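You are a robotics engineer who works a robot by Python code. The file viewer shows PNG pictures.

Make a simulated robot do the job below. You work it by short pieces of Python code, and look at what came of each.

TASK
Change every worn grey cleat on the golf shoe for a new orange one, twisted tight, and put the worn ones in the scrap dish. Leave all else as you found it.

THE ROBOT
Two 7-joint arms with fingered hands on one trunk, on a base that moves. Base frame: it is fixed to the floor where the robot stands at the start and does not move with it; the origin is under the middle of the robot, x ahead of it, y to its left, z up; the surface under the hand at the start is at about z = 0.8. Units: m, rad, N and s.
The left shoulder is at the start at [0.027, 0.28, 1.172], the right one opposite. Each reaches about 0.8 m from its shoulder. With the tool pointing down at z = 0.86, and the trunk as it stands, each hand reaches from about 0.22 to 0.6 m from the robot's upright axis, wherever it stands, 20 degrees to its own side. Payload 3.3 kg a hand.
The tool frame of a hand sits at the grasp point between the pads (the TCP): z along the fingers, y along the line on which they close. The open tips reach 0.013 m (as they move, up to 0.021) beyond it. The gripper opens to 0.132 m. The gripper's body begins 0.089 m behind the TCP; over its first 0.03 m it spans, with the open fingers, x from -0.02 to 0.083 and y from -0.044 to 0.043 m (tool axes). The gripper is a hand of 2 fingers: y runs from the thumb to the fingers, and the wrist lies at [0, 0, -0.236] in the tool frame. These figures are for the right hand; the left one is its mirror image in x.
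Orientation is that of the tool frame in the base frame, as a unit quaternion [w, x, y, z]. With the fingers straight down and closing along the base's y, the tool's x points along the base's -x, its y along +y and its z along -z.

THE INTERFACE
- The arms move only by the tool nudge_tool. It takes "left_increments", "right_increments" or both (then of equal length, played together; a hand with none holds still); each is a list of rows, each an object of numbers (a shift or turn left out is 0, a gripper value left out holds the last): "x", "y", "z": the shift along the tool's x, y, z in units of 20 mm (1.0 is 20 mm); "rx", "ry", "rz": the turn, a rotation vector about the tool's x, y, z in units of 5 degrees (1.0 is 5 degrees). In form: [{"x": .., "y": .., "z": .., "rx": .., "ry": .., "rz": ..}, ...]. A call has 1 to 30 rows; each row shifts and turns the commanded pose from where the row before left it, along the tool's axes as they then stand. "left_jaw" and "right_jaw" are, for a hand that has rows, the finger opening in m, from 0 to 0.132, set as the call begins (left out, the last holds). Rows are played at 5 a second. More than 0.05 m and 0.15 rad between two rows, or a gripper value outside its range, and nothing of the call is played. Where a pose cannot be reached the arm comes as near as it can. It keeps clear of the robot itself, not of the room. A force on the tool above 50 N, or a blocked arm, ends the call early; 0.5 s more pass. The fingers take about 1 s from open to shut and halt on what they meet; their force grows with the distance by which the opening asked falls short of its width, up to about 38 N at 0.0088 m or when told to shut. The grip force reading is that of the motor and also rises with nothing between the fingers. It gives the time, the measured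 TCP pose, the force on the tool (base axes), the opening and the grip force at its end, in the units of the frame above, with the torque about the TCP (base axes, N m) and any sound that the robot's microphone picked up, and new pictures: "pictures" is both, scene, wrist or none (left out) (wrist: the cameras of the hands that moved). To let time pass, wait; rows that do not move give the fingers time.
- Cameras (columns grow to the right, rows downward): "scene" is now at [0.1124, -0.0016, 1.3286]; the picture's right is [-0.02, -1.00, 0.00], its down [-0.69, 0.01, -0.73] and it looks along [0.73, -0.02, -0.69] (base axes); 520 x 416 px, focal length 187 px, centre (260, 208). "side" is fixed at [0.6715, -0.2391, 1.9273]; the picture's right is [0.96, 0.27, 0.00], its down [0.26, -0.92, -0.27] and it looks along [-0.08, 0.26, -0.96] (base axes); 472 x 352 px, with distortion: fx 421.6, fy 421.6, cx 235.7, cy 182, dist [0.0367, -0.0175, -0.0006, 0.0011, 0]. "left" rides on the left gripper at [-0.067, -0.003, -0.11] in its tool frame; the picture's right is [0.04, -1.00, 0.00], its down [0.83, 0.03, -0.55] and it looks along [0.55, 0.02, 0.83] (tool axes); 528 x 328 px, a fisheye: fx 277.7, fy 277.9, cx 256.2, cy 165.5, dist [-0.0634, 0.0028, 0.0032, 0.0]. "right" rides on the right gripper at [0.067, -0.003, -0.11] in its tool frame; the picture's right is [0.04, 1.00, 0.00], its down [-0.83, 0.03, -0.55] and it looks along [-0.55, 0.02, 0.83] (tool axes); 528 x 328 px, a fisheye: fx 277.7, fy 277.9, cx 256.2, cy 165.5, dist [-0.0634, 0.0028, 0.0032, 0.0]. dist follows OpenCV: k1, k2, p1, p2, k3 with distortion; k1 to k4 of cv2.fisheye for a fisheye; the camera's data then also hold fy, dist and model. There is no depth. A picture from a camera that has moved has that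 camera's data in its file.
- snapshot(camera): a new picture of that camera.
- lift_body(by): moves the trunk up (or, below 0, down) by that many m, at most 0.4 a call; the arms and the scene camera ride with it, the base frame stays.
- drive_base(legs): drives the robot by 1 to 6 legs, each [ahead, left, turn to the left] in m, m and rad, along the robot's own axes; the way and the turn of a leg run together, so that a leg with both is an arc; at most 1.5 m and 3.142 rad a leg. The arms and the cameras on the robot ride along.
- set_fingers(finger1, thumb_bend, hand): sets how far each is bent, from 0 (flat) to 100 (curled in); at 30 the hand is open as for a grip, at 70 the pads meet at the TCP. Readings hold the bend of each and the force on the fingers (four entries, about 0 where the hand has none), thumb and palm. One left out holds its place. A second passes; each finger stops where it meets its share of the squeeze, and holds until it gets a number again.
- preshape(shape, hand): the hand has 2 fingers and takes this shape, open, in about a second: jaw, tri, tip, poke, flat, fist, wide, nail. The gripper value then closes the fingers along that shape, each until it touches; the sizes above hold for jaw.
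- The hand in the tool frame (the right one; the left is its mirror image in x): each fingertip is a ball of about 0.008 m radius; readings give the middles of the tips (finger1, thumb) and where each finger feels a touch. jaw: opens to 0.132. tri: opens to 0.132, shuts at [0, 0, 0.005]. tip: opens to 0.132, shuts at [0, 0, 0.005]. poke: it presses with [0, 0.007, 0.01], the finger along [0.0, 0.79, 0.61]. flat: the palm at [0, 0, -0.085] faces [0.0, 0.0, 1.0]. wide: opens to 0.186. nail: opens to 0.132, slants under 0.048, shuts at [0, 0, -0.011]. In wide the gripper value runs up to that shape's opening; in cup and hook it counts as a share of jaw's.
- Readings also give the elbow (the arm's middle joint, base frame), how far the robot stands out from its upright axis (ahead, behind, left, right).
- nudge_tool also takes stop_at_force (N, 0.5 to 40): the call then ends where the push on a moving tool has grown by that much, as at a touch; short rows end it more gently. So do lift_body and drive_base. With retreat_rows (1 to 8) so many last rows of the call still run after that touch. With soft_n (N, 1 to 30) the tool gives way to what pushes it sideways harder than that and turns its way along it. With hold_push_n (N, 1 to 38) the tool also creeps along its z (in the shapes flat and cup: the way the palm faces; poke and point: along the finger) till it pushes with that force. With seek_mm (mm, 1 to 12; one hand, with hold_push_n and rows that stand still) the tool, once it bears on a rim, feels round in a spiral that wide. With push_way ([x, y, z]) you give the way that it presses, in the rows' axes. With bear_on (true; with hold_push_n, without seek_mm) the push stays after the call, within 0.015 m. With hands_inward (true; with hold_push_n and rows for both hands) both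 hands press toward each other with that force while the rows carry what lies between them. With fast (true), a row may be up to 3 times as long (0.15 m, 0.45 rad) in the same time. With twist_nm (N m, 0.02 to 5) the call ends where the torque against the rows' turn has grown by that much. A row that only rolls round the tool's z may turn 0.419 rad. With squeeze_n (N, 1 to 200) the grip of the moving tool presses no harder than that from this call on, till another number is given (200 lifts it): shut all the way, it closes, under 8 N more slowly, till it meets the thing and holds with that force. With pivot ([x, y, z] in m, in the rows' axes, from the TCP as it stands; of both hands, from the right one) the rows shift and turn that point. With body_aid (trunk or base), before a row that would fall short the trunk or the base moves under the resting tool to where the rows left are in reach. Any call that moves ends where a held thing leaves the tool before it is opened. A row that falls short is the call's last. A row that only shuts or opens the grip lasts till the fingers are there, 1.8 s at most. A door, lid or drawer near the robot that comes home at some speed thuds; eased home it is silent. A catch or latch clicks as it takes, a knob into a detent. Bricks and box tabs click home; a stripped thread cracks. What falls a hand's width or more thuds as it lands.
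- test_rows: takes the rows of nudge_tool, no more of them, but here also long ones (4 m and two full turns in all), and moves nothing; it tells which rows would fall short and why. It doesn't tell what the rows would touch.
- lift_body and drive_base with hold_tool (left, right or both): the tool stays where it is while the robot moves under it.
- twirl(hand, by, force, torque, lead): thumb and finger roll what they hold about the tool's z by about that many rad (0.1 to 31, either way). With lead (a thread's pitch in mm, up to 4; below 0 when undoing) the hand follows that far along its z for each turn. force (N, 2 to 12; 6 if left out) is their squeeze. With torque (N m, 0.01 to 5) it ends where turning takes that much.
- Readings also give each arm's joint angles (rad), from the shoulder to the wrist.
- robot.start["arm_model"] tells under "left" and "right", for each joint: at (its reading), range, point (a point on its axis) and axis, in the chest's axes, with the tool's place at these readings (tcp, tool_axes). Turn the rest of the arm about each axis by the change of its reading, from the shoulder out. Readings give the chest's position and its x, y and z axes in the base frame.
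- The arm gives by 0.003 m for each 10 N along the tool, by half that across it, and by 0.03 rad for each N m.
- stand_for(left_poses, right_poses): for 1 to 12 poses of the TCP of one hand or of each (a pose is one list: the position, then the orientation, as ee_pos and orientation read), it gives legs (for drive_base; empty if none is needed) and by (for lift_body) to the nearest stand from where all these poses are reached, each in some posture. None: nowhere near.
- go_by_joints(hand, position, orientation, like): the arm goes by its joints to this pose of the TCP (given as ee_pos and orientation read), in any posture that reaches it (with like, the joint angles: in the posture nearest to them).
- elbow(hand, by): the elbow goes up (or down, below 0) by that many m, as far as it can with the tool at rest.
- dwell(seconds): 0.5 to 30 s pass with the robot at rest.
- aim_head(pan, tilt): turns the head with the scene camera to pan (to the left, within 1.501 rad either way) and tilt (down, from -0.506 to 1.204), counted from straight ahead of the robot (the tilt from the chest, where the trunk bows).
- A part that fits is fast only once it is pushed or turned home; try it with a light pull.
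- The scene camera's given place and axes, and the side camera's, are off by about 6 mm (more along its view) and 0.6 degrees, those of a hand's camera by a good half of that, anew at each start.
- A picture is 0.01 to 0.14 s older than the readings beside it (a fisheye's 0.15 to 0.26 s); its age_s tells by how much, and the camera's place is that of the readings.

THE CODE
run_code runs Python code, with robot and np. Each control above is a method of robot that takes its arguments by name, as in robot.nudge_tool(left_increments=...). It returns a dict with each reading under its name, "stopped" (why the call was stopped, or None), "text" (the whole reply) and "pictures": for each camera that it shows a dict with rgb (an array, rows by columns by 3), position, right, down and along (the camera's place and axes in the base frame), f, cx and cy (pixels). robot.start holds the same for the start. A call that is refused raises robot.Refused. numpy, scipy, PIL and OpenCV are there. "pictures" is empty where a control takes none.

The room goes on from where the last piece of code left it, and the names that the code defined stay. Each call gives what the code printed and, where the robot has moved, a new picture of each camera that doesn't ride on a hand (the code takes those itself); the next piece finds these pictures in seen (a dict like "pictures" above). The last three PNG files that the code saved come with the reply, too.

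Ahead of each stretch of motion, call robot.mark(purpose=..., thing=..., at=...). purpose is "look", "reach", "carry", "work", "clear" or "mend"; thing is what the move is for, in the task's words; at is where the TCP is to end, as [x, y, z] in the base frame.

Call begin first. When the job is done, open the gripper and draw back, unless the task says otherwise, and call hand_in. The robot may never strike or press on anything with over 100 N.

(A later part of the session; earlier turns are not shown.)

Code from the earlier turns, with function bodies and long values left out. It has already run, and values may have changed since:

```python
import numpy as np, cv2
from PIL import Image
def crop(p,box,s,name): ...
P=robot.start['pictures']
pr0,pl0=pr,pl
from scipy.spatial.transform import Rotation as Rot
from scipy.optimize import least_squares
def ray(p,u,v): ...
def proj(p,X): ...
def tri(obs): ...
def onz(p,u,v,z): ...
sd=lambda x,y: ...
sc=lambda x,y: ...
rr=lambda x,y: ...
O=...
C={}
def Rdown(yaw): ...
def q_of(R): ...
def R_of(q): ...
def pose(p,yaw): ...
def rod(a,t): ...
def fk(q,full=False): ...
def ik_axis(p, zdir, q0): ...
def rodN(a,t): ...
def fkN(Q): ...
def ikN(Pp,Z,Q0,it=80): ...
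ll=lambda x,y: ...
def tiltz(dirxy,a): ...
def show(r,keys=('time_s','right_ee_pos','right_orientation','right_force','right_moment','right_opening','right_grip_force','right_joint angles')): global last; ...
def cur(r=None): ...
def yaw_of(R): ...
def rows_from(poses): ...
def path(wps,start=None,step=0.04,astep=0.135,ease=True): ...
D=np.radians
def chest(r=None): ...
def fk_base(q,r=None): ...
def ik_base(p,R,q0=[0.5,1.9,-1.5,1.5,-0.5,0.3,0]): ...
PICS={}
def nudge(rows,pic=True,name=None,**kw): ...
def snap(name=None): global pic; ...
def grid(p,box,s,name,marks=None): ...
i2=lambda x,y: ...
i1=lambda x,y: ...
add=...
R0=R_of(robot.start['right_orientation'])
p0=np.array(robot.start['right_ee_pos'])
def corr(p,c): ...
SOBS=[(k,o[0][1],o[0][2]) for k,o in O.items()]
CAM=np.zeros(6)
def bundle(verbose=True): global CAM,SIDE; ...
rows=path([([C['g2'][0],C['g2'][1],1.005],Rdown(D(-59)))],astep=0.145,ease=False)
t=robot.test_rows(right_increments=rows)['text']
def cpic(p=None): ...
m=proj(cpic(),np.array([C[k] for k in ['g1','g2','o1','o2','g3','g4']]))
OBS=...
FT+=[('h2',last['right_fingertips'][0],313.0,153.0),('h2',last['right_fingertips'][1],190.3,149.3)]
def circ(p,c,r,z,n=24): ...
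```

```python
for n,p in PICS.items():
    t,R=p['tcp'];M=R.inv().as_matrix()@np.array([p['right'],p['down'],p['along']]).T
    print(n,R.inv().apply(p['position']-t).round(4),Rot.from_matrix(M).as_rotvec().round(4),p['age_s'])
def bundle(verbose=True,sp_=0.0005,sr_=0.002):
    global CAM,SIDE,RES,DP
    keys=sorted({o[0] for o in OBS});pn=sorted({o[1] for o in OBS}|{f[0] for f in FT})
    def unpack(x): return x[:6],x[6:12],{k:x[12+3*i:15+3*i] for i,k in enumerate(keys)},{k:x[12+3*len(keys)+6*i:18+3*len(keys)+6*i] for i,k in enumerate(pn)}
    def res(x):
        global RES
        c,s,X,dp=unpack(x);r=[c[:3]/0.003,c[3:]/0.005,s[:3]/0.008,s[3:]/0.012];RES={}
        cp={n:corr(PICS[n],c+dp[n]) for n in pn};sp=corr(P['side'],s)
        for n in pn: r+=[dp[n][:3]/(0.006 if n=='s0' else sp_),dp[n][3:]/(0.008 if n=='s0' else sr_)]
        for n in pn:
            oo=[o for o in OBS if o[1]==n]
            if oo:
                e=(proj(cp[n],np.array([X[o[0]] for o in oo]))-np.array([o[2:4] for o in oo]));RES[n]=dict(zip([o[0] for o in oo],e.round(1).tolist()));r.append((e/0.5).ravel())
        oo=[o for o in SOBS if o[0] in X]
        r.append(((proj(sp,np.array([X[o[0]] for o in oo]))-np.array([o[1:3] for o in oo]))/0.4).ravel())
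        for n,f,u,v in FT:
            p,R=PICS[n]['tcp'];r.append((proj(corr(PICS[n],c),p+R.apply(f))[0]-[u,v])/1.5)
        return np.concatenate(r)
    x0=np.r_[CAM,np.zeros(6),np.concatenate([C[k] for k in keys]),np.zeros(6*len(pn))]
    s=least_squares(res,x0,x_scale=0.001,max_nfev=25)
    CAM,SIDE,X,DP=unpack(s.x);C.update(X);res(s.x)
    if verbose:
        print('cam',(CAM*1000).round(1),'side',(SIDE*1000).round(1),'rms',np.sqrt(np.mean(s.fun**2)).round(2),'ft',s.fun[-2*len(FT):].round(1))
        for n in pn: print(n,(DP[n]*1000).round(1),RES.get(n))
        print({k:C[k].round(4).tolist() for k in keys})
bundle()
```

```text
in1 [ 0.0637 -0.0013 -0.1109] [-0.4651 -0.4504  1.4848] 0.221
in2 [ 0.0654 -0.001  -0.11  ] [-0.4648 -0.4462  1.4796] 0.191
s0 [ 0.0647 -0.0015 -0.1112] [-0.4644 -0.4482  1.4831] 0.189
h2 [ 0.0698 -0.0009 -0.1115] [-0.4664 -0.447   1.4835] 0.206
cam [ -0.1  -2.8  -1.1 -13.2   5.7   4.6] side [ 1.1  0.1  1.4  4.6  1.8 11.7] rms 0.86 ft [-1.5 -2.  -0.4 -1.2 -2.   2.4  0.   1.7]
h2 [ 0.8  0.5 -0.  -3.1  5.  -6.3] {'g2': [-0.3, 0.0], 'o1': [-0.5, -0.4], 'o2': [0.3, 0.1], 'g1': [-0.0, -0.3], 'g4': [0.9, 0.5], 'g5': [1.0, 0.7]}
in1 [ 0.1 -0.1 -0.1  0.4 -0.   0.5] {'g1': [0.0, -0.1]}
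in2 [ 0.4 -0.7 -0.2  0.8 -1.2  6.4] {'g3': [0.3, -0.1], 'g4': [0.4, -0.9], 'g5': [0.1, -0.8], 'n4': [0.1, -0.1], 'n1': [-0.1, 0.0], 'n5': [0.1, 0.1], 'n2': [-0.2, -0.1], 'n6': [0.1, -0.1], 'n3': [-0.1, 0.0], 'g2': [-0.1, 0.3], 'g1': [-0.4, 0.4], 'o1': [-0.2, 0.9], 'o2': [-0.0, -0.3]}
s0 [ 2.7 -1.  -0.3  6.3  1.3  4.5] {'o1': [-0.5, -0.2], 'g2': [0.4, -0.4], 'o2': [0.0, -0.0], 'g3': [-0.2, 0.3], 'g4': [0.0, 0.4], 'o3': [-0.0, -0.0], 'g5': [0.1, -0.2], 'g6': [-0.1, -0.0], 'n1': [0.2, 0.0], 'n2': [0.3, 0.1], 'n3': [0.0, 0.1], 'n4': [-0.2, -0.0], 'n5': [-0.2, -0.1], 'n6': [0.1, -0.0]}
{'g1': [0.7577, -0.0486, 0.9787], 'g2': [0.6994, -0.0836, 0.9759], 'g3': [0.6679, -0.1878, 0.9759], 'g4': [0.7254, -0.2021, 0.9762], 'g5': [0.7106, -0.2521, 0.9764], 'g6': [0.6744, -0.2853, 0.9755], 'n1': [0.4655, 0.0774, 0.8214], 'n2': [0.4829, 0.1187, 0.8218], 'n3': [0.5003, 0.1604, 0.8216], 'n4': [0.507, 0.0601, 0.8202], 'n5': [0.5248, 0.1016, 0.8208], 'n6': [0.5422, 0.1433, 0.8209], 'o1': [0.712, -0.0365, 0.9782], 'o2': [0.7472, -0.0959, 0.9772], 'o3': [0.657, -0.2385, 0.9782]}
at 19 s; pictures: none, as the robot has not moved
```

```python
M0=np.array([[0.04,1.0,0.0],[-0.83,0.03,-0.55],[-0.55,0.02,0.83]]).T
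M0=Rot.from_rotvec([-0.4652,-0.448,1.4828]).as_matrix()
T0=np.array([0.067,-0.003,-0.11])
def tied(p):
    t,R=p['tcp'];q=dict(p);q['position']=t+R.apply(T0);M=R.as_matrix()@M0
    q['right'],q['down'],q['along']=M.T;return q
RAW=dict(PICS)
PICS={n:tied(p) for n,p in RAW.items()}
bundle(sp_=0.0006,sr_=0.002)
```

```text
cam [  1.4  -2.8  -1.3 -13.    6.4   0.1] side [-1.2  1.   1.7  3.6  2.8  9.4] rms 0.71 ft [-1.2 -0.1  0.6  0.5 -0.4  0.8  0.3 -0.4]
h2 [ 0.5  0.2 -0.5 -2.5  3.2 -5.5] {'g2': [-0.5, -0.1], 'o1': [-0.5, -0.5], 'o2': [0.3, 0.2], 'g1': [0.1, -0.2], 'g4': [0.7, 0.5], 'g5': [0.7, 0.7]}
in1 [-0.1  0.1 -0.  -0.1 -0.2 -0.4] {'g1': [-0.1, 0.0]}
in2 [ 0.  -0.9  0.2  0.8 -1.5  5.4] {'g3': [0.3, -0.0], 'g4': [0.4, -0.8], 'g5': [0.3, -0.5], 'n4': [0.1, -0.1], 'n1': [-0.1, 0.0], 'n5': [0.1, 0.1], 'n2': [-0.2, -0.1], 'n6': [0.1, -0.1], 'n3': [-0.1, 0.0], 'g2': [-0.3, 0.4], 'g1': [-0.3, 0.1], 'o1': [-0.4, 0.9], 'o2': [-0.0, -0.4]}
s0 [0.3 0.4 0.6 4.7 0.4 7.3] {'o1': [-0.5, 0.0], 'g2': [0.5, -0.3], 'o2': [0.1, -0.1], 'g3': [-0.2, 0.3], 'g4': [0.0, 0.2], 'o3': [-0.0, -0.0], 'g5': [0.1, -0.3], 'g6': [-0.1, -0.0], 'n1': [0.2, 0.0], 'n2': [0.2, 0.1], 'n3': [0.0, 0.0], 'n4': [-0.2, -0.0], 'n5': [-0.2, -0.1], 'n6': [0.0, -0.0]}
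{'g1': [0.7565, -0.0505, 0.9788], 'g2': [0.6988, -0.0855, 0.9758], 'g3': [0.6673, -0.1897, 0.9756], 'g4': [0.7253, -0.204, 0.9756], 'g5': [0.7106, -0.2541, 0.9759], 'g6': [0.6742, -0.2872, 0.9752], 'n1': [0.4649, 0.0749, 0.8207], 'n2': [0.4822, 0.1163, 0.8211], 'n3': [0.4996, 0.158, 0.8209], 'n4': [0.5065, 0.0577, 0.8196], 'n5': [0.5242, 0.0992, 0.8202], 'n6': [0.5415, 0.1409, 0.8203], 'o1': [0.7111, -0.0386, 0.9785], 'o2': [0.7465, -0.0976, 0.9769], 'o3': [0.6567, -0.2404, 0.9779]}
at 19 s; pictures: none, as the robot has not moved
```

```python
def cp_(n): return corr(PICS[n],CAM+DP.get(n,0))
def overlay(n,k,rings,name,s=14,w=30):
    p=cp_(n);c=C[k];u,v=proj(p,c)[0];box=(int(u)-w,int(v)-w,int(u)+w,int(v)+w)
    im=np.array(Image.fromarray(p['rgb']).crop(box).resize((2*w*s,2*w*s),Image.BICUBIC));im=(255*(im/255.)**0.7).astype(np.uint8).copy()
    for (r,dz),col in zip(rings,[(0,255,0),(255,0,0),(255,255,0),(0,255,255),(255,0,255)]):
        for m in circ(p,c,r,c[2]+dz,40): cv2.circle(im,(int((m[0]-box[0]+.5)*s),int((m[1]-box[1]+.5)*s)),1,col,-1)
    if name: Image.fromarray(im).save(name)
    return im
rings=[(0.0125,-0.001),(0.0125,-0.005),(0.0145,-0.007),(0.0145,-0.011)]
Image.fromarray(np.hstack([overlay('h2','g4',rings,None,11),overlay('h2','g2',rings,None,11)])).save('a.png')
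Image.fromarray(np.hstack([overlay('in2','g4',rings,None,11),overlay('in2','g1',rings,None,11)])).save('b.png')
Image.fromarray(np.hstack([overlay('h2','o2',rings,None,11),overlay('in2','o1',rings,None,11)])).save('c.png')
```

```text
at 19 s; pictures: a.png, b.png, c.png
```

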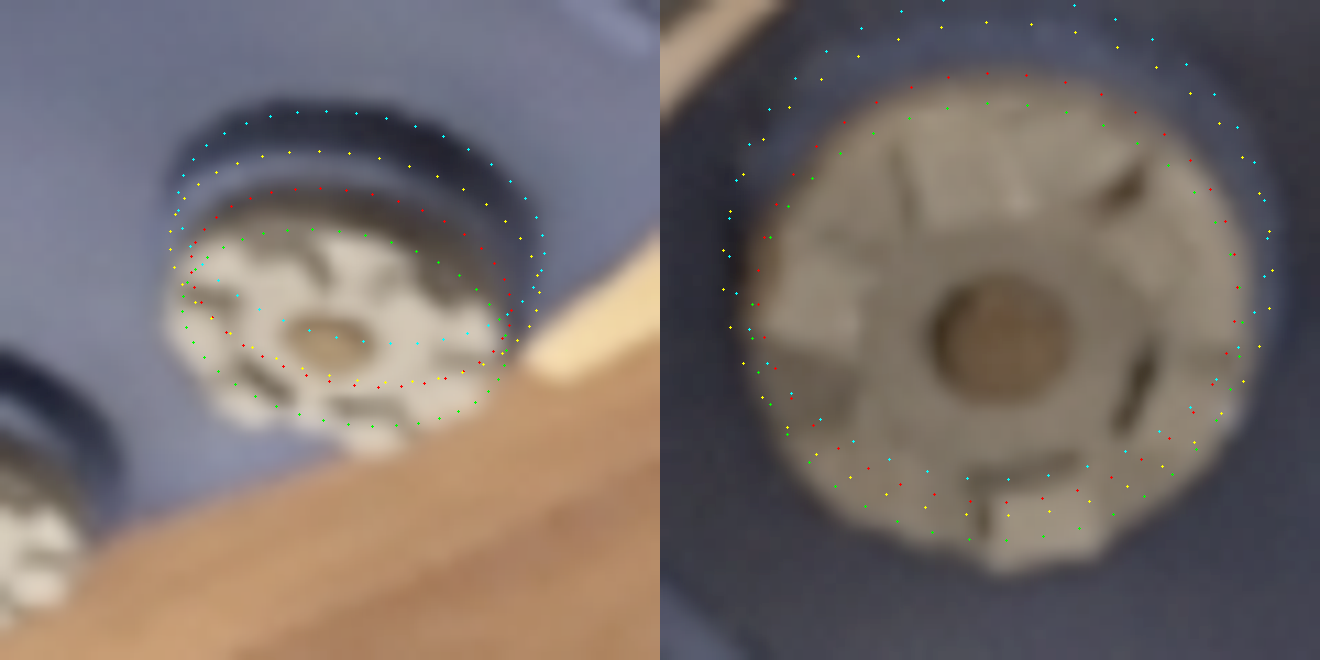

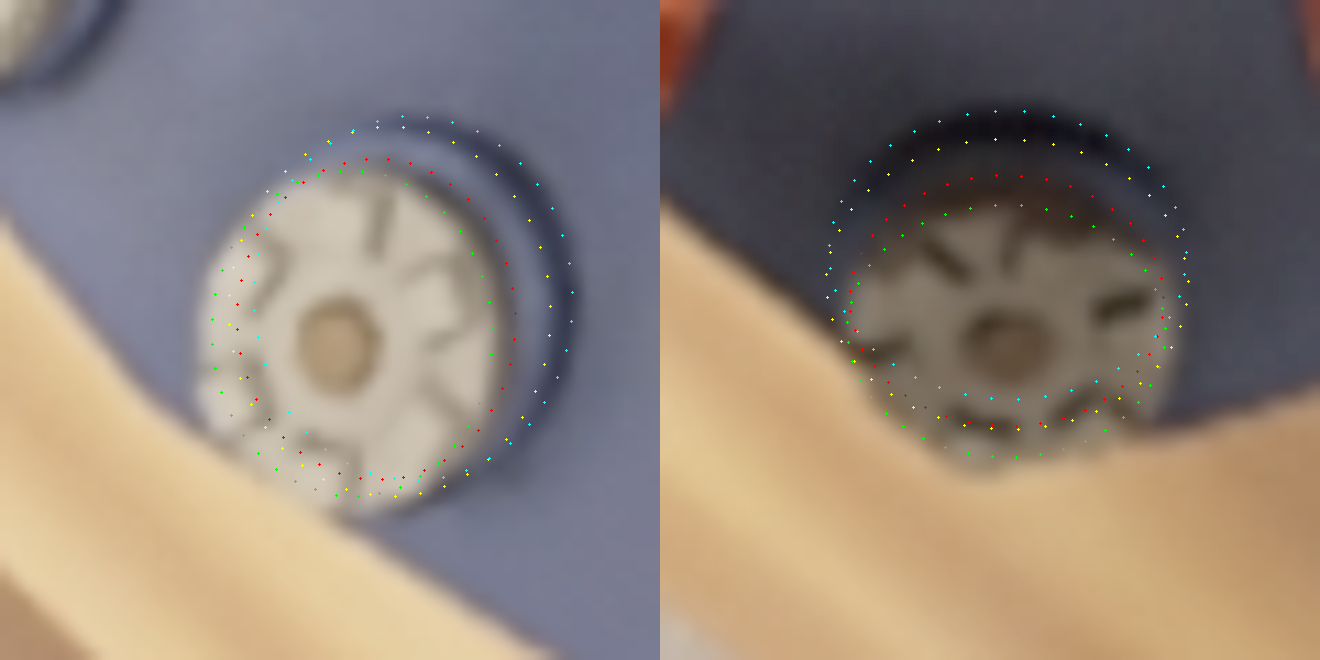

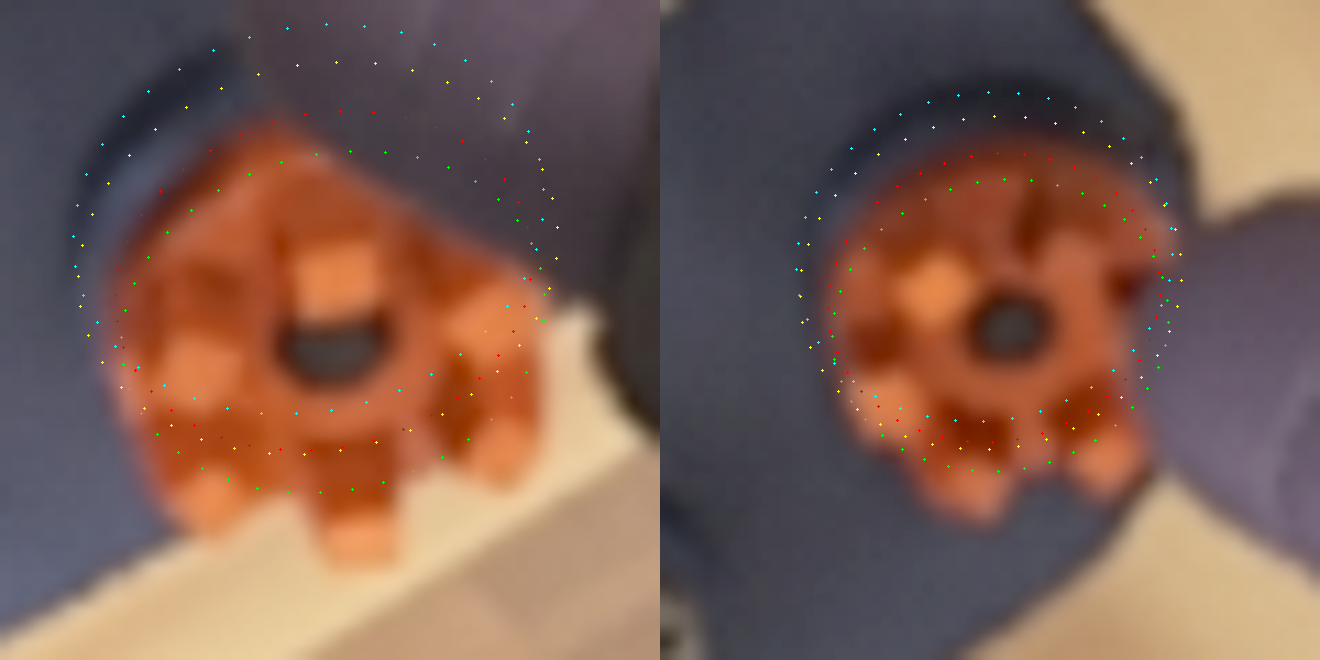

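```python
def snap(name=None):
    global pic
    p=robot.snapshot(camera='right')['pictures']['right'];p['tcp']=cur();p['ft']=last['right_fingertips']
    pic=tied(p)
    if name: PICS[name]=pic;RAW[name]=p
    return pic
def show(r):
    global last
    last=r;p,R=cur(r)
    print(f"t={r['time_s']} stop={r['stopped']} p={r['right_ee_pos']} yaw={np.degrees(yaw_of(R)):.1f} zax={R.as_matrix()[:2,2].round(3)} F={r['right_force']} M={r['right_moment']} open={r['right_opening']} grip={r['right_grip_force']} ff={r['right_finger forces']} q={r['right_joint angles']}")
    extra=[l for l in r['text'].split('\n') if l.split(':')[0] not in r and not l.startswith('right joints allow') and not l.startswith('left joints allow')]
    if extra: print('   >>',extra)
g=onz(cpic(PICS['h2']),253.6,131.4,0.9758);print(g)
rows=path([([g[0],g[1],0.9795],Rdown(D(-59)))],step=0.008)
nudge(rows,name='g2a',stop_at_force=3)
grid(pic,(170,90,340,220),6,'a.png',proj(cpic(),[C['g2']]))
```

```text
[ 0.69798046 -0.08534174  0.9758    ]
t=19.9 stop=None p=[0.698, -0.0829, 0.9794] yaw=-59.2 zax=[ 0.002 -0.008] F=[-0.2, -0.4, -0.5] M=[0.0, -0.02, -0.04] open=0.0441 grip=0.0 ff=[0.0, 0.0, 0.1, 0.0, 0.0, 0.1] q=[1.4, 2.084, -1.902, 1.782, -1.084, -0.021, 1.948]
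at 20 s; pictures: scene, side, a.png
```

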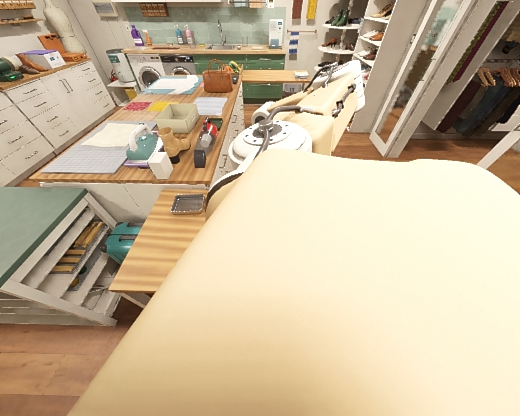

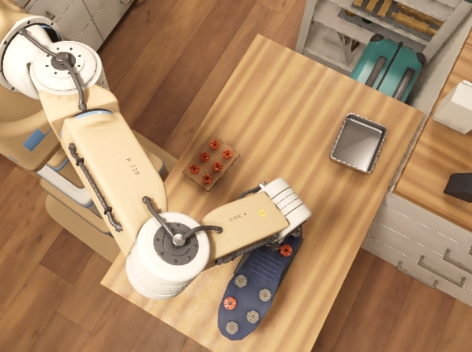

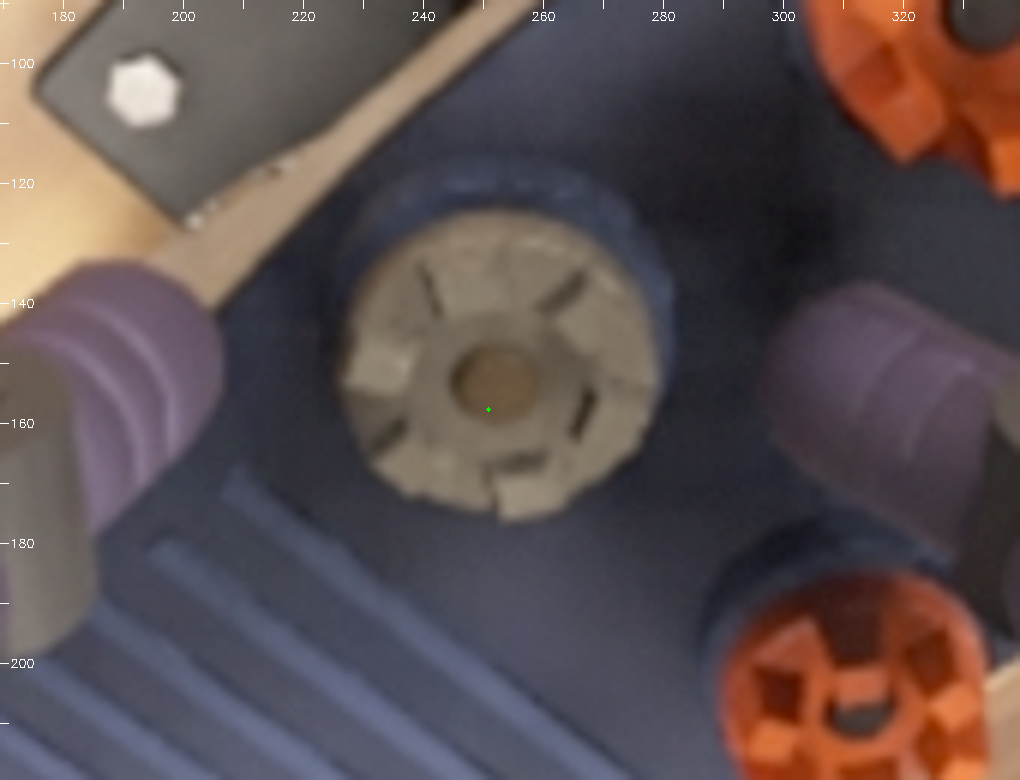

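```python
print(RAW['g2a']['position']-RAW['h2']['position'], RAW['g2a']['tcp'][0]-RAW['h2']['tcp'][0])
def camtool():
    M=M0@Rot.from_rotvec(CAM[3:]).as_matrix()
    q=dict(RAW['h2']);q['position']=T0+M0@CAM[:3];q['right'],q['down'],q['along']=M.T;return q
CT=camtool()
for z in (0.002,0.0036,0.005): print(z,onz(CT,252.2,153.3,z).round(4))
print(proj(CT,[[0,0,0.0036],[0,0,0.005]]+last['right_fingertips']))
for n in ['h2','g2a']: 
    print(n,fk_base(last['right_joint angles'])[0] if n=='g2a' else '')
for i in range(3):
    s=robot.snapshot(camera='right');print(s['pictures']['right']['position'],s['text'])
```

```text
[-0.0011  0.0023 -0.0252] [ 0.0006  0.0026 -0.0236]
0.002 [ 0.001  -0.0001  0.002 ]
0.0036 [-0.     -0.      0.0036]
0.005 [-0.0009 -0.      0.005 ]
[[252.28778795 153.26700314]
 [252.30869421 151.74107904]
 [312.3689079  154.21885628]
 [190.75831878 148.65167176]]
h2 
g2a [ 0.69635947 -0.08746133  0.98127755]
[ 0.6598 -0.0247  1.0898] taken
[ 0.6598 -0.0247  1.0898] taken
[ 0.6598 -0.0247  1.0898] taken
at 20 s; pictures: none, as the robot has not moved
```

```python
crop(pic,(0,0,528,328),2.5,'a.png')
def dots(p,guess,r=7):
    """centre of the round dot near each guess, by ring-contrast search"""
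    g=p['rgb'].astype(float);out=[]
    f=cv2.GaussianBlur(g,(0,0),0.7)
    return out
m=proj(cpic(),np.array([C[k] for k in ['g1','g2','o1','o2','g3','g4','g5']]));print(m.round(1))
grid(pic,(290,60,420,230),6,'b.png',m)
grid(pic,(120,210,240,320),8,'c.png',m)
```

```text
[[380.1 165.3]
 [250.8 157.7]
 [333.4  98.8]
 [309.8 212.3]
 [134.  241.5]
 [198.2 279.5]
 [162.4 294.6]]
at 20 s; pictures: a.png, b.png, c.png
```

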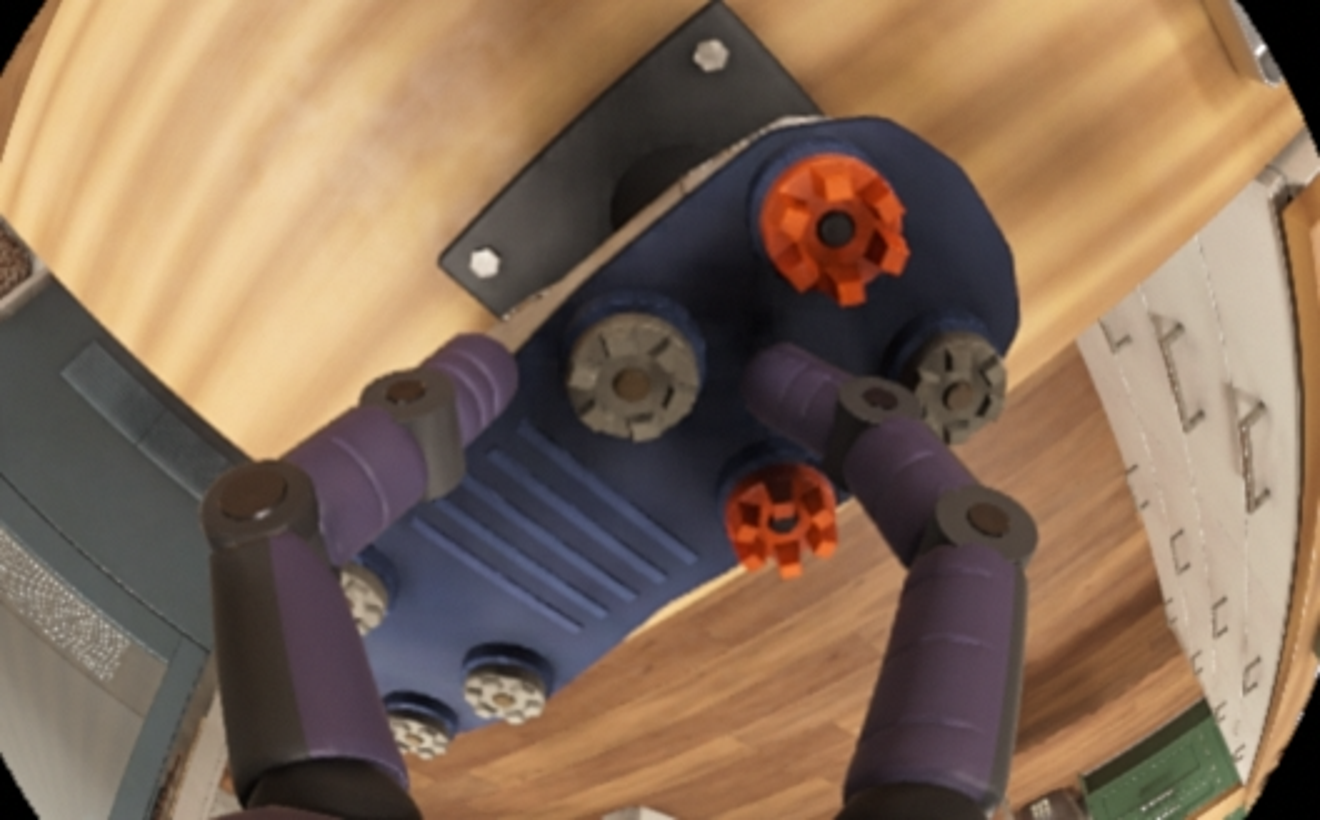

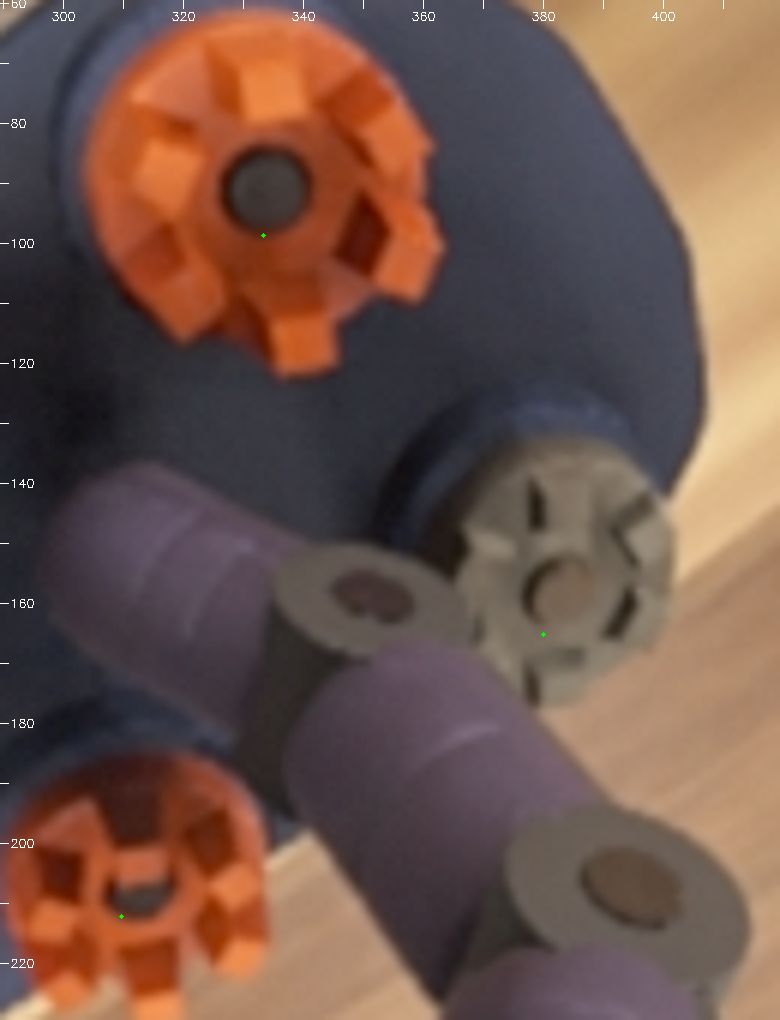

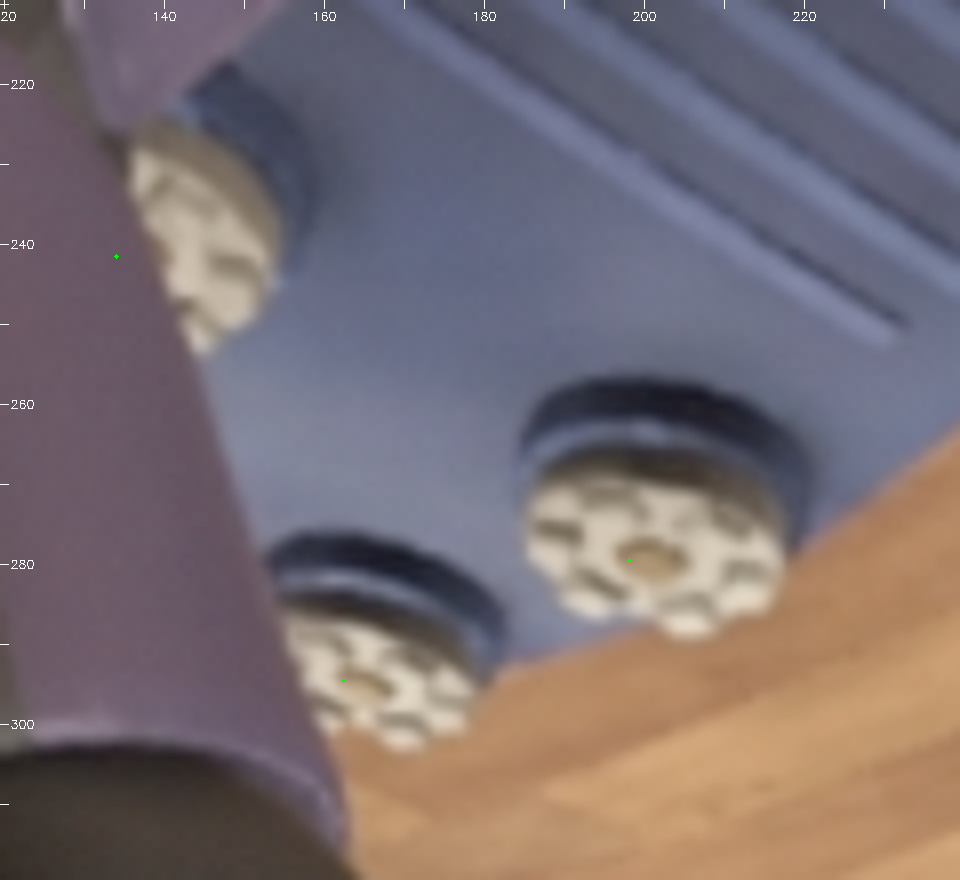

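```python
OBS+=[('g2','g2a',252.2,153.3),('o1','g2a',334.0,91.0),('o2','g2a',312.7,207.6),('g1','g2a',383.2,158.0),('g4','g2a',200.9,279.5),('g5','g2a',165.0,295.3)]
bundle(sp_=0.001,sr_=0.004)
CT=camtool()
def intool(n,X):
    p=cp_(n);M=np.array([p['right'],p['down'],p['along']]).T;Mt=np.array([CT['right'],CT['down'],CT['along']]).T
    return CT['position']+Mt@(M.T@(X-p['position']))
print(intool('g2a',C['g2']).round(4),intool('h2',C['g2']).round(4))
```

```text
cam [ 1.6 -1.7  0.7 -5.1  4.4  1.1] side [-0.2  1.5  1.7  3.4  2.   8.2] rms 0.6 ft [-0.4 -0.4  0.1  0.3  0.3  0.6 -0.2 -0.7]
g2a [-0.1  1.5  0.7  0.1 -2.9  8.9] {'g2': [0.0, -0.1], 'o1': [0.3, 0.2], 'o2': [0.1, 0.1], 'g1': [-0.2, 0.2], 'g4': [-0.1, -0.3], 'g5': [-0.2, -0.2]}
h2 [  0.3  -0.6  -1.7  -4.8   6.6 -15.5] {'g2': [-0.3, 0.0], 'o1': [-0.5, -0.4], 'o2': [0.3, 0.1], 'g1': [0.2, -0.3], 'g4': [0.4, 0.4], 'g5': [0.3, 0.5]}
in1 [ 0.3  0.1  0.5 -1.1  1.7  0.2] {'g1': [0.1, 0.1]}
in2 [-0.1 -1.   0.5  1.2 -1.8  5.7] {'g3': [0.2, -0.0], 'g4': [0.2, -0.4], 'g5': [0.1, 0.0], 'n4': [0.0, -0.1], 'n1': [-0.2, -0.0], 'n5': [0.2, 0.1], 'n2': [-0.2, -0.2], 'n6': [0.1, -0.1], 'n3': [-0.1, 0.0], 'g2': [-0.3, 0.2], 'g1': [-0.2, 0.2], 'o1': [-0.0, 0.4], 'o2': [-0.0, -0.4]}
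s0 [ 1.   1.  -0.8  3.1 -0.7  4.6] {'o1': [-0.5, -0.2], 'g2': [0.5, -0.1], 'o2': [0.1, -0.1], 'g3': [-0.2, 0.2], 'g4': [0.0, 0.4], 'o3': [-0.0, -0.0], 'g5': [0.1, -0.3], 'g6': [-0.1, -0.0], 'n1': [0.2, 0.1], 'n2': [0.2, 0.1], 'n3': [-0.0, 0.0], 'n4': [-0.2, 0.0], 'n5': [-0.2, -0.1], 'n6': [0.0, -0.1]}
{'g1': [0.7576, -0.0503, 0.9756], 'g2': [0.6991, -0.0857, 0.9744], 'g3': [0.6679, -0.1899, 0.9739], 'g4': [0.7262, -0.2042, 0.9739], 'g5': [0.7116, -0.2546, 0.974], 'g6': [0.675, -0.2876, 0.9738], 'n1': [0.4647, 0.0749, 0.8185], 'n2': [0.4821, 0.1164, 0.8185], 'n3': [0.4995, 0.1583, 0.8179], 'n4': [0.5063, 0.0576, 0.8172], 'n5': [0.5241, 0.0992, 0.8174], 'n6': [0.5415, 0.1412, 0.817], 'o1': [0.7114, -0.0386, 0.976], 'o2': [0.7472, -0.0977, 0.9745], 'o3': [0.6575, -0.2408, 0.9764]}
[-0.0012 -0.0001  0.0053] [-0.002   0.0003  0.03  ]
at 20 s; pictures: none, as the robot has not moved
```

```python
import time
def snap(name=None):
    global pic
    time.sleep(0.3)
    p=robot.snapshot(camera='right')['pictures']['right'];p['tcp']=cur();p['ft']=last['right_fingertips']
    pic=tied(p)
    if name: PICS[name]=pic;RAW[name]=p
    return pic
nudge([dict(x=-0.05,z=0.085)],pic=False,right_jaw=0.036)
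nudge([{},{},{}],name='g2b',right_jaw=0.0,squeeze_n=25)
print(last['text'])
grid(pic,(170,90,340,220),6,'a.png',proj(CT,[[0,0,0.0035]]))
```

```text
t=20.6 stop=None p=[0.6985, -0.0852, 0.9804] yaw=-59.2 zax=[ 0.002 -0.008] F=[1.5, 0.5, 0.1] M=[-0.01, -0.02, -0.02] open=0.0312 grip=0.1 ff=[1.7, 0.1, 0.1, 0.0, 0.5, 0.0] q=[1.4, 2.086, -1.904, 1.78, -1.079, -0.021, 1.944]
t=21.5 stop=None p=[0.699, -0.0853, 0.98] yaw=-59.2 zax=[ 0.002 -0.008] F=[1.9, 0.3, 2.1] M=[0.03, -0.01, -0.02] open=0.0283 grip=4.9 ff=[3.1, 0.0, 0.0, 0.0, 2.1, 0.0] q=[1.401, 2.084, -1.906, 1.777, -1.079, -0.021, 1.943]
time_s: 21.5
left_ee_pos: [0.017, 0.5358, 1.3643]
left_orientation: [-0.002, -0.579, 0.815, 0.0]
left_force: [-0.2, -0.5, 0.1]
left_mean force: [-0.25, -0.14, 0.09]
left_moment: [0.01, 0.04, 0.06]
left_opening: 0.1319
left_grip_force: 0.1
left_shape: jaw
left_bend: [30.0, 30.0]
left_finger forces: [0.0, 0.1, 0.1, 0.1, 0.0, 0.0]
left_fingertips: [[0.0001, 0.0728, 0.0049], [0.0001, -0.0754, 0.0055]]
left_joint angles: [2.56, -0.033, -2.574, 1.084, -1.454, 1.293, -2.517]
left_elbow: [-0.0889, 0.3385, 1.6027]
right_ee_pos: [0.699, -0.0853, 0.98]
right_orientation: [0.003, 0.494, 0.869, -0.003]
right_force: [1.9, 0.3, 2.1]
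right_mean force: [0.81, 0.36, 0.87]
right_moment: [0.03, -0.01, -0.02]
right_opening: 0.0283
right_grip_force: 4.9
right_shape: jaw
right_bend: [63.0, 61.0]
right_finger forces: [3.1, 0.0, 0.0, 0.0, 2.1, 0.0]
right_fingertips: [[0.0003, 0.0198, 0.0037], [0.0005, -0.0195, 0.0043]]
right_touch: [[0.0015, 0.0159, 0.0075], [0.0003, -0.0141, 0.0076]]
right_joint angles: [1.401, 2.084, -1.906, 1.777, -1.079, -0.021, 1.943]
right_elbow: [0.5641, -0.2069, 1.3835]
right joints allow a turn about the tool's z of: [1.047, -5.236]
trunk travel left (down, up): [-0.654, 0.107]
robot x, y, heading: [0.0845, 0.07, 1.229]
stands out: [0.511, 0.287, 0.337, 0.679]
chest position: [0.0868, 0.0694, 1.3709]
chest axes: [[0.3306, 0.9438, -0.0037], [-0.9438, 0.3306, 0.0022], [0.0034, 0.0028, 1.0]]
head pan, tilt: [-1.449, 0.85]
at 22 s; pictures: scene, side, a.png
```

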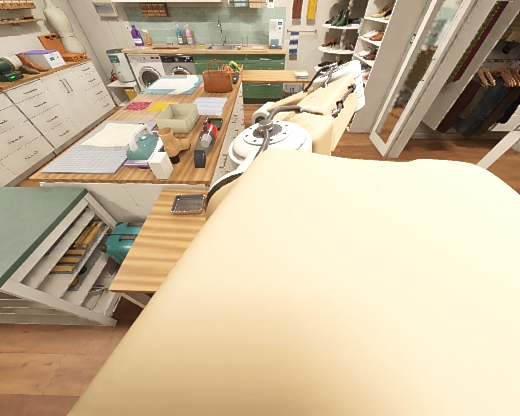

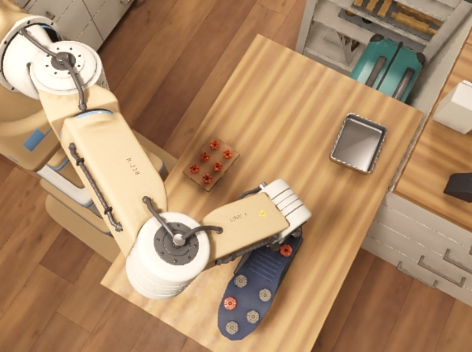

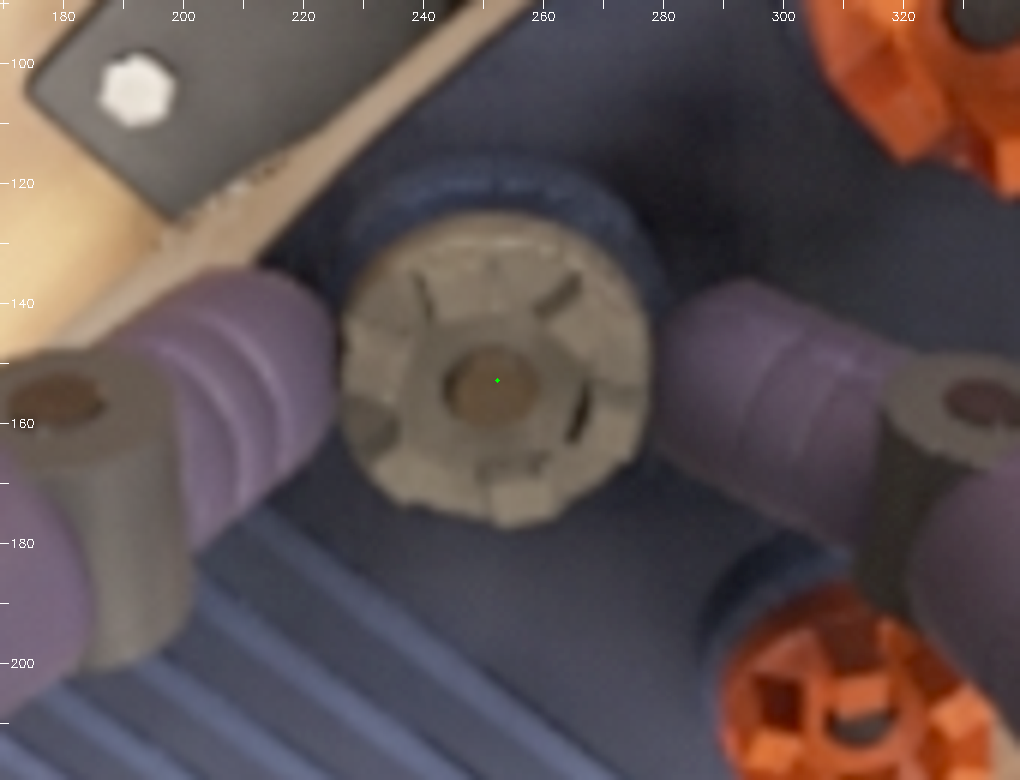

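```python
_show=show
def show(r):
    _show(r);print('   tips',r['right_fingertips'],'touch',r.get('right_touch'),'meanF',r.get('right_mean force'))
r=robot.dwell(seconds=0.5);show(r)
snap('g2c');grid(pic,(170,90,340,220),6,'a.png',proj(CT,[[0,0,0.0035]]+last['right_fingertips']))
```

```text
t=22.0 stop=None p=[0.6989, -0.0853, 0.98] yaw=-59.2 zax=[ 0.002 -0.008] F=[0.7, 0.0, 1.1] M=[-0.03, -0.01, 0.03] open=0.0283 grip=4.4 ff=[3.2, 0.0, 0.0, 0.0, 2.1, 0.0] q=[1.401, 2.084, -1.906, 1.777, -1.079, -0.021, 1.943]
   tips [[0.0003, 0.0198, 0.0037], [0.0005, -0.0195, 0.0043]] touch [[0.0004, 0.0148, 0.0082], [-0.0001, -0.0149, 0.0075]] meanF [1.12, -0.03, 1.22]
at 22 s; pictures: scene, side, a.png
```

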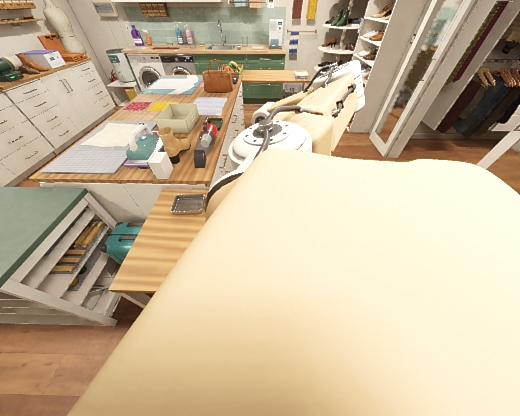

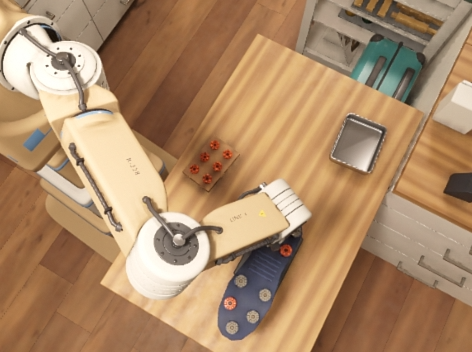

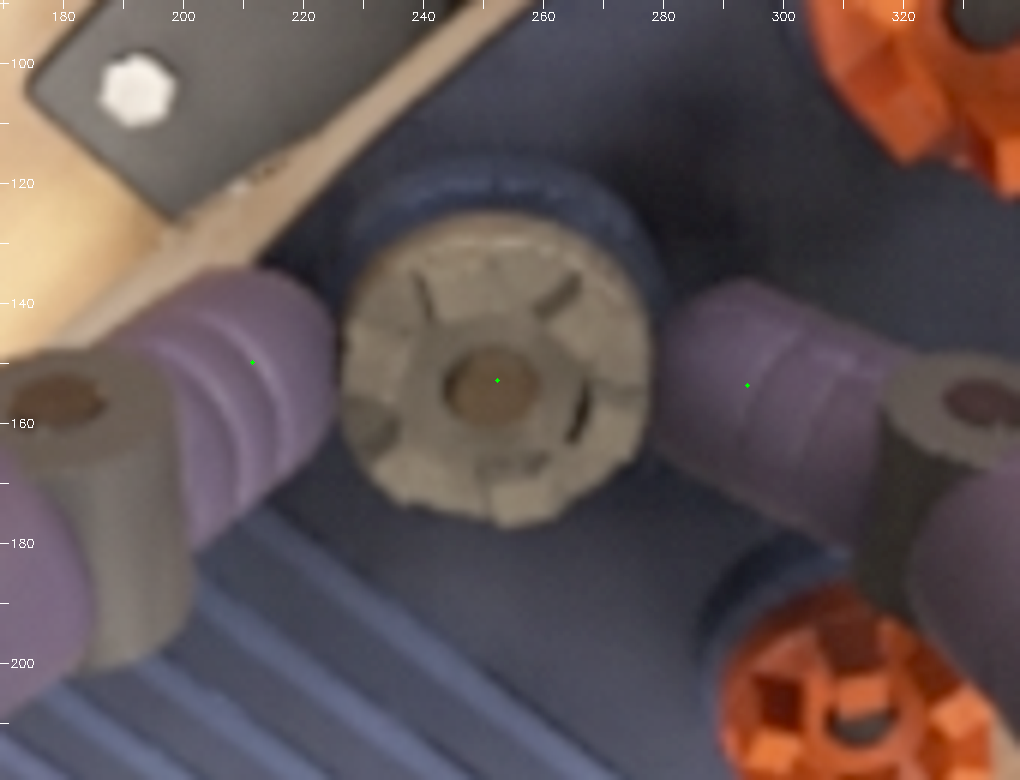

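```python
nudge([dict(z=-0.075),{},{},{}],name='g2d',right_jaw=0.0,squeeze_n=25)
grid(pic,(170,90,340,220),6,'a.png',proj(CT,[[0,0,0.0035]]+last['right_fingertips']))
```

```text
t=23.1 stop=None p=[0.6969, -0.085, 0.982] yaw=-59.2 zax=[ 0.002 -0.008] F=[0.6, 0.6, 1.4] M=[0.04, -0.08, -0.02] open=0.024 grip=5.0 ff=[4.1, 0.0, 0.0, 0.0, 2.7, 0.1] q=[1.398, 2.087, -1.897, 1.782, -1.084, -0.021, 1.946]
   tips [[0.0002, 0.0186, 0.005], [-0.0006, -0.0192, 0.0034]] touch [[0.0009, 0.0152, 0.0092], [0.0001, -0.0136, 0.0061]] meanF [1.43, 0.26, 0.92]
at 23 s; pictures: scene, side, a.png
```

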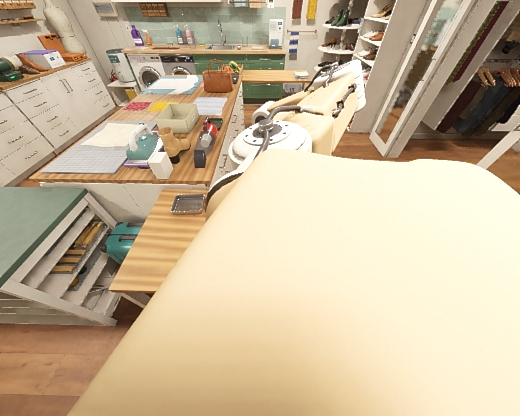

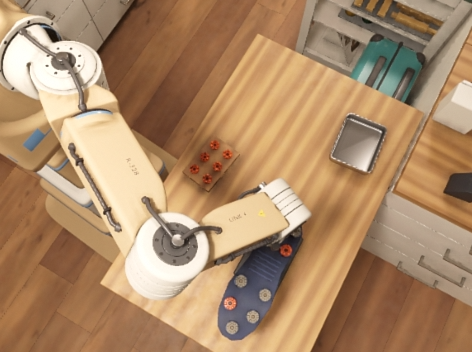

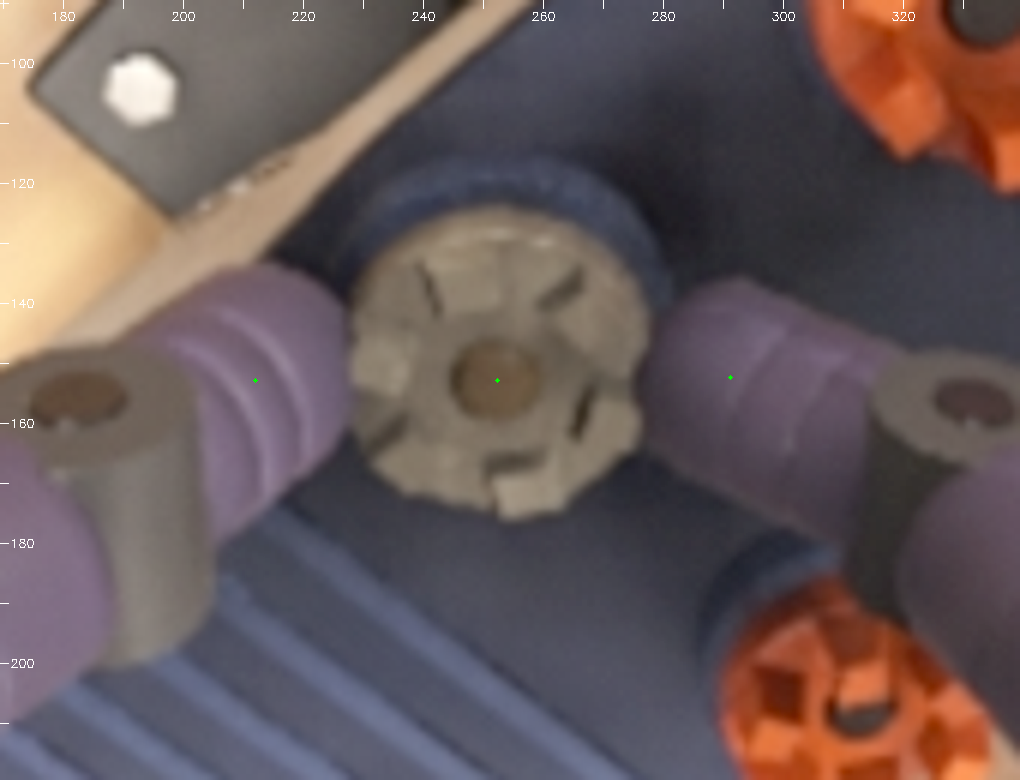

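```python
nudge([dict(z=-0.06),{},{},{}],name='g2e',right_jaw=0.0,squeeze_n=200)
grid(pic,(170,90,340,220),6,'a.png',proj(CT,[[0,0,0.0035]]+last['right_fingertips']))
print(last['right_bend'])
```

```text
t=24.4 stop=None p=[0.6979, -0.0835, 0.9812] yaw=-59.3 zax=[ 0.006 -0.006] F=[0.5, -0.1, 1.8] M=[0.07, -0.12, -0.02] open=0.0209 grip=12.5 ff=[12.0, 0.0, 0.1, 0.0, 7.7, 0.1] q=[1.398, 2.089, -1.894, 1.784, -1.087, -0.019, 1.944]
   tips [[-0.0002, 0.0168, 0.0037], [-0.0002, -0.018, 0.0045]] touch [[0.0004, 0.0151, 0.0114], [-0.0003, -0.0117, 0.005]] meanF [0.46, 0.74, 1.24]
[65.0, 64.0]
at 24 s; pictures: scene, side, a.png
```

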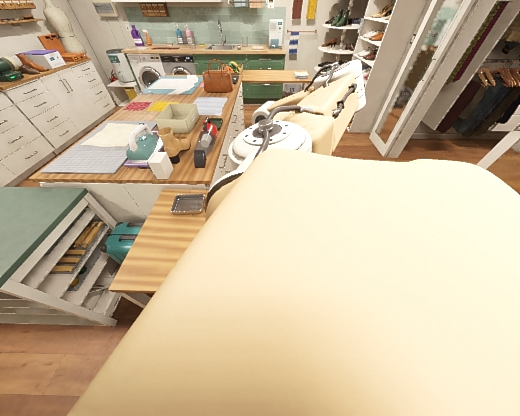

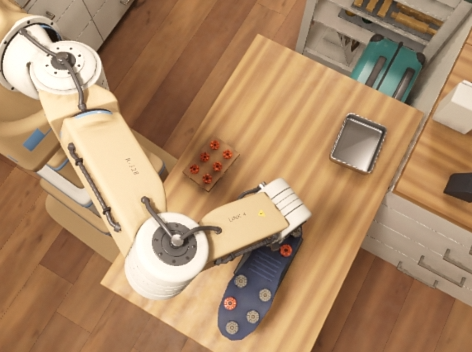

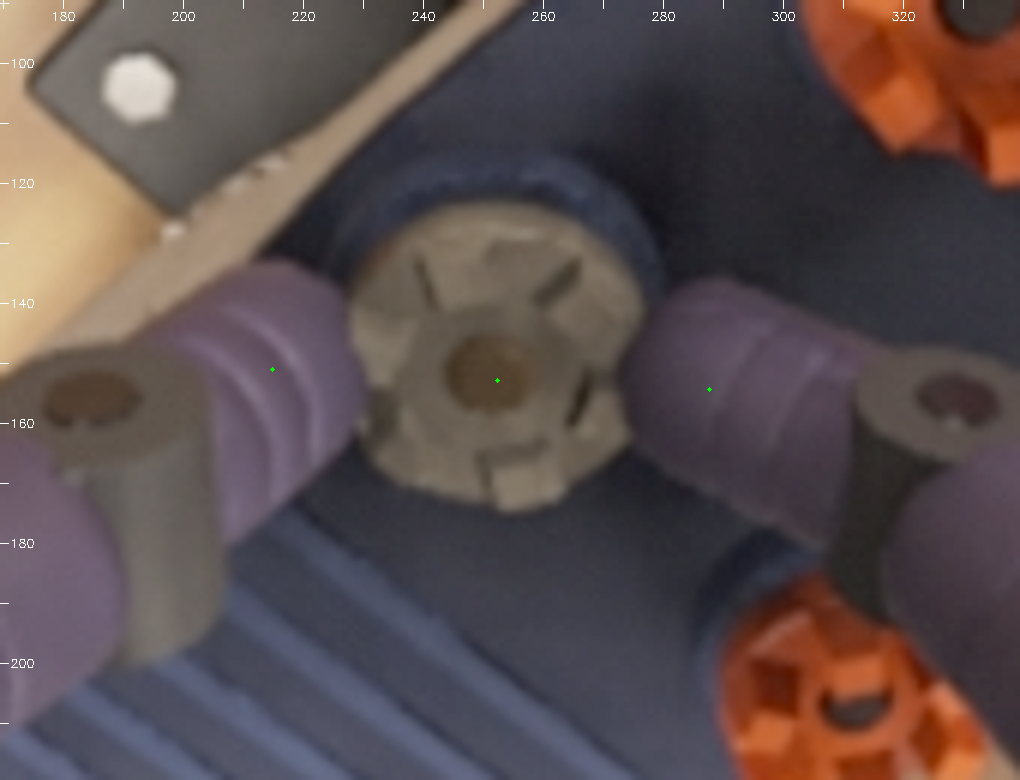

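```python
robot.mark(purpose='work',thing='worn grey cleat: twist it loose',at=[0.698,-0.085,0.982])
nudge([dict(z=-0.025,rz=-1)]+[dict(rz=-1.75)]*4,name='g2f',twist_nm=0.8)
grid(pic,(170,90,340,220),6,'a.png',proj(CT,[[0,0,0.0035]]+last['right_fingertips']))
```

```text
t=25.9 stop=None p=[0.7007, -0.0871, 0.9834] yaw=-19.9 zax=[ 0.011 -0.006] F=[6.5, -3.1, 5.4] M=[0.04, -0.15, -0.24] open=0.0196 grip=24.9 ff=[21.3, 0.1, 0.0, 0.1, 18.3, 0.1] q=[1.292, 2.077, -1.857, 1.792, -1.021, 0.007, 1.281]
   tips [[-0.0005, 0.0171, 0.0048], [0.0, -0.0155, 0.0029]] touch [[0.0041, 0.016, 0.0127], [0.002, -0.0114, 0.005]] meanF None
at 26 s; pictures: scene, side, a.png
```

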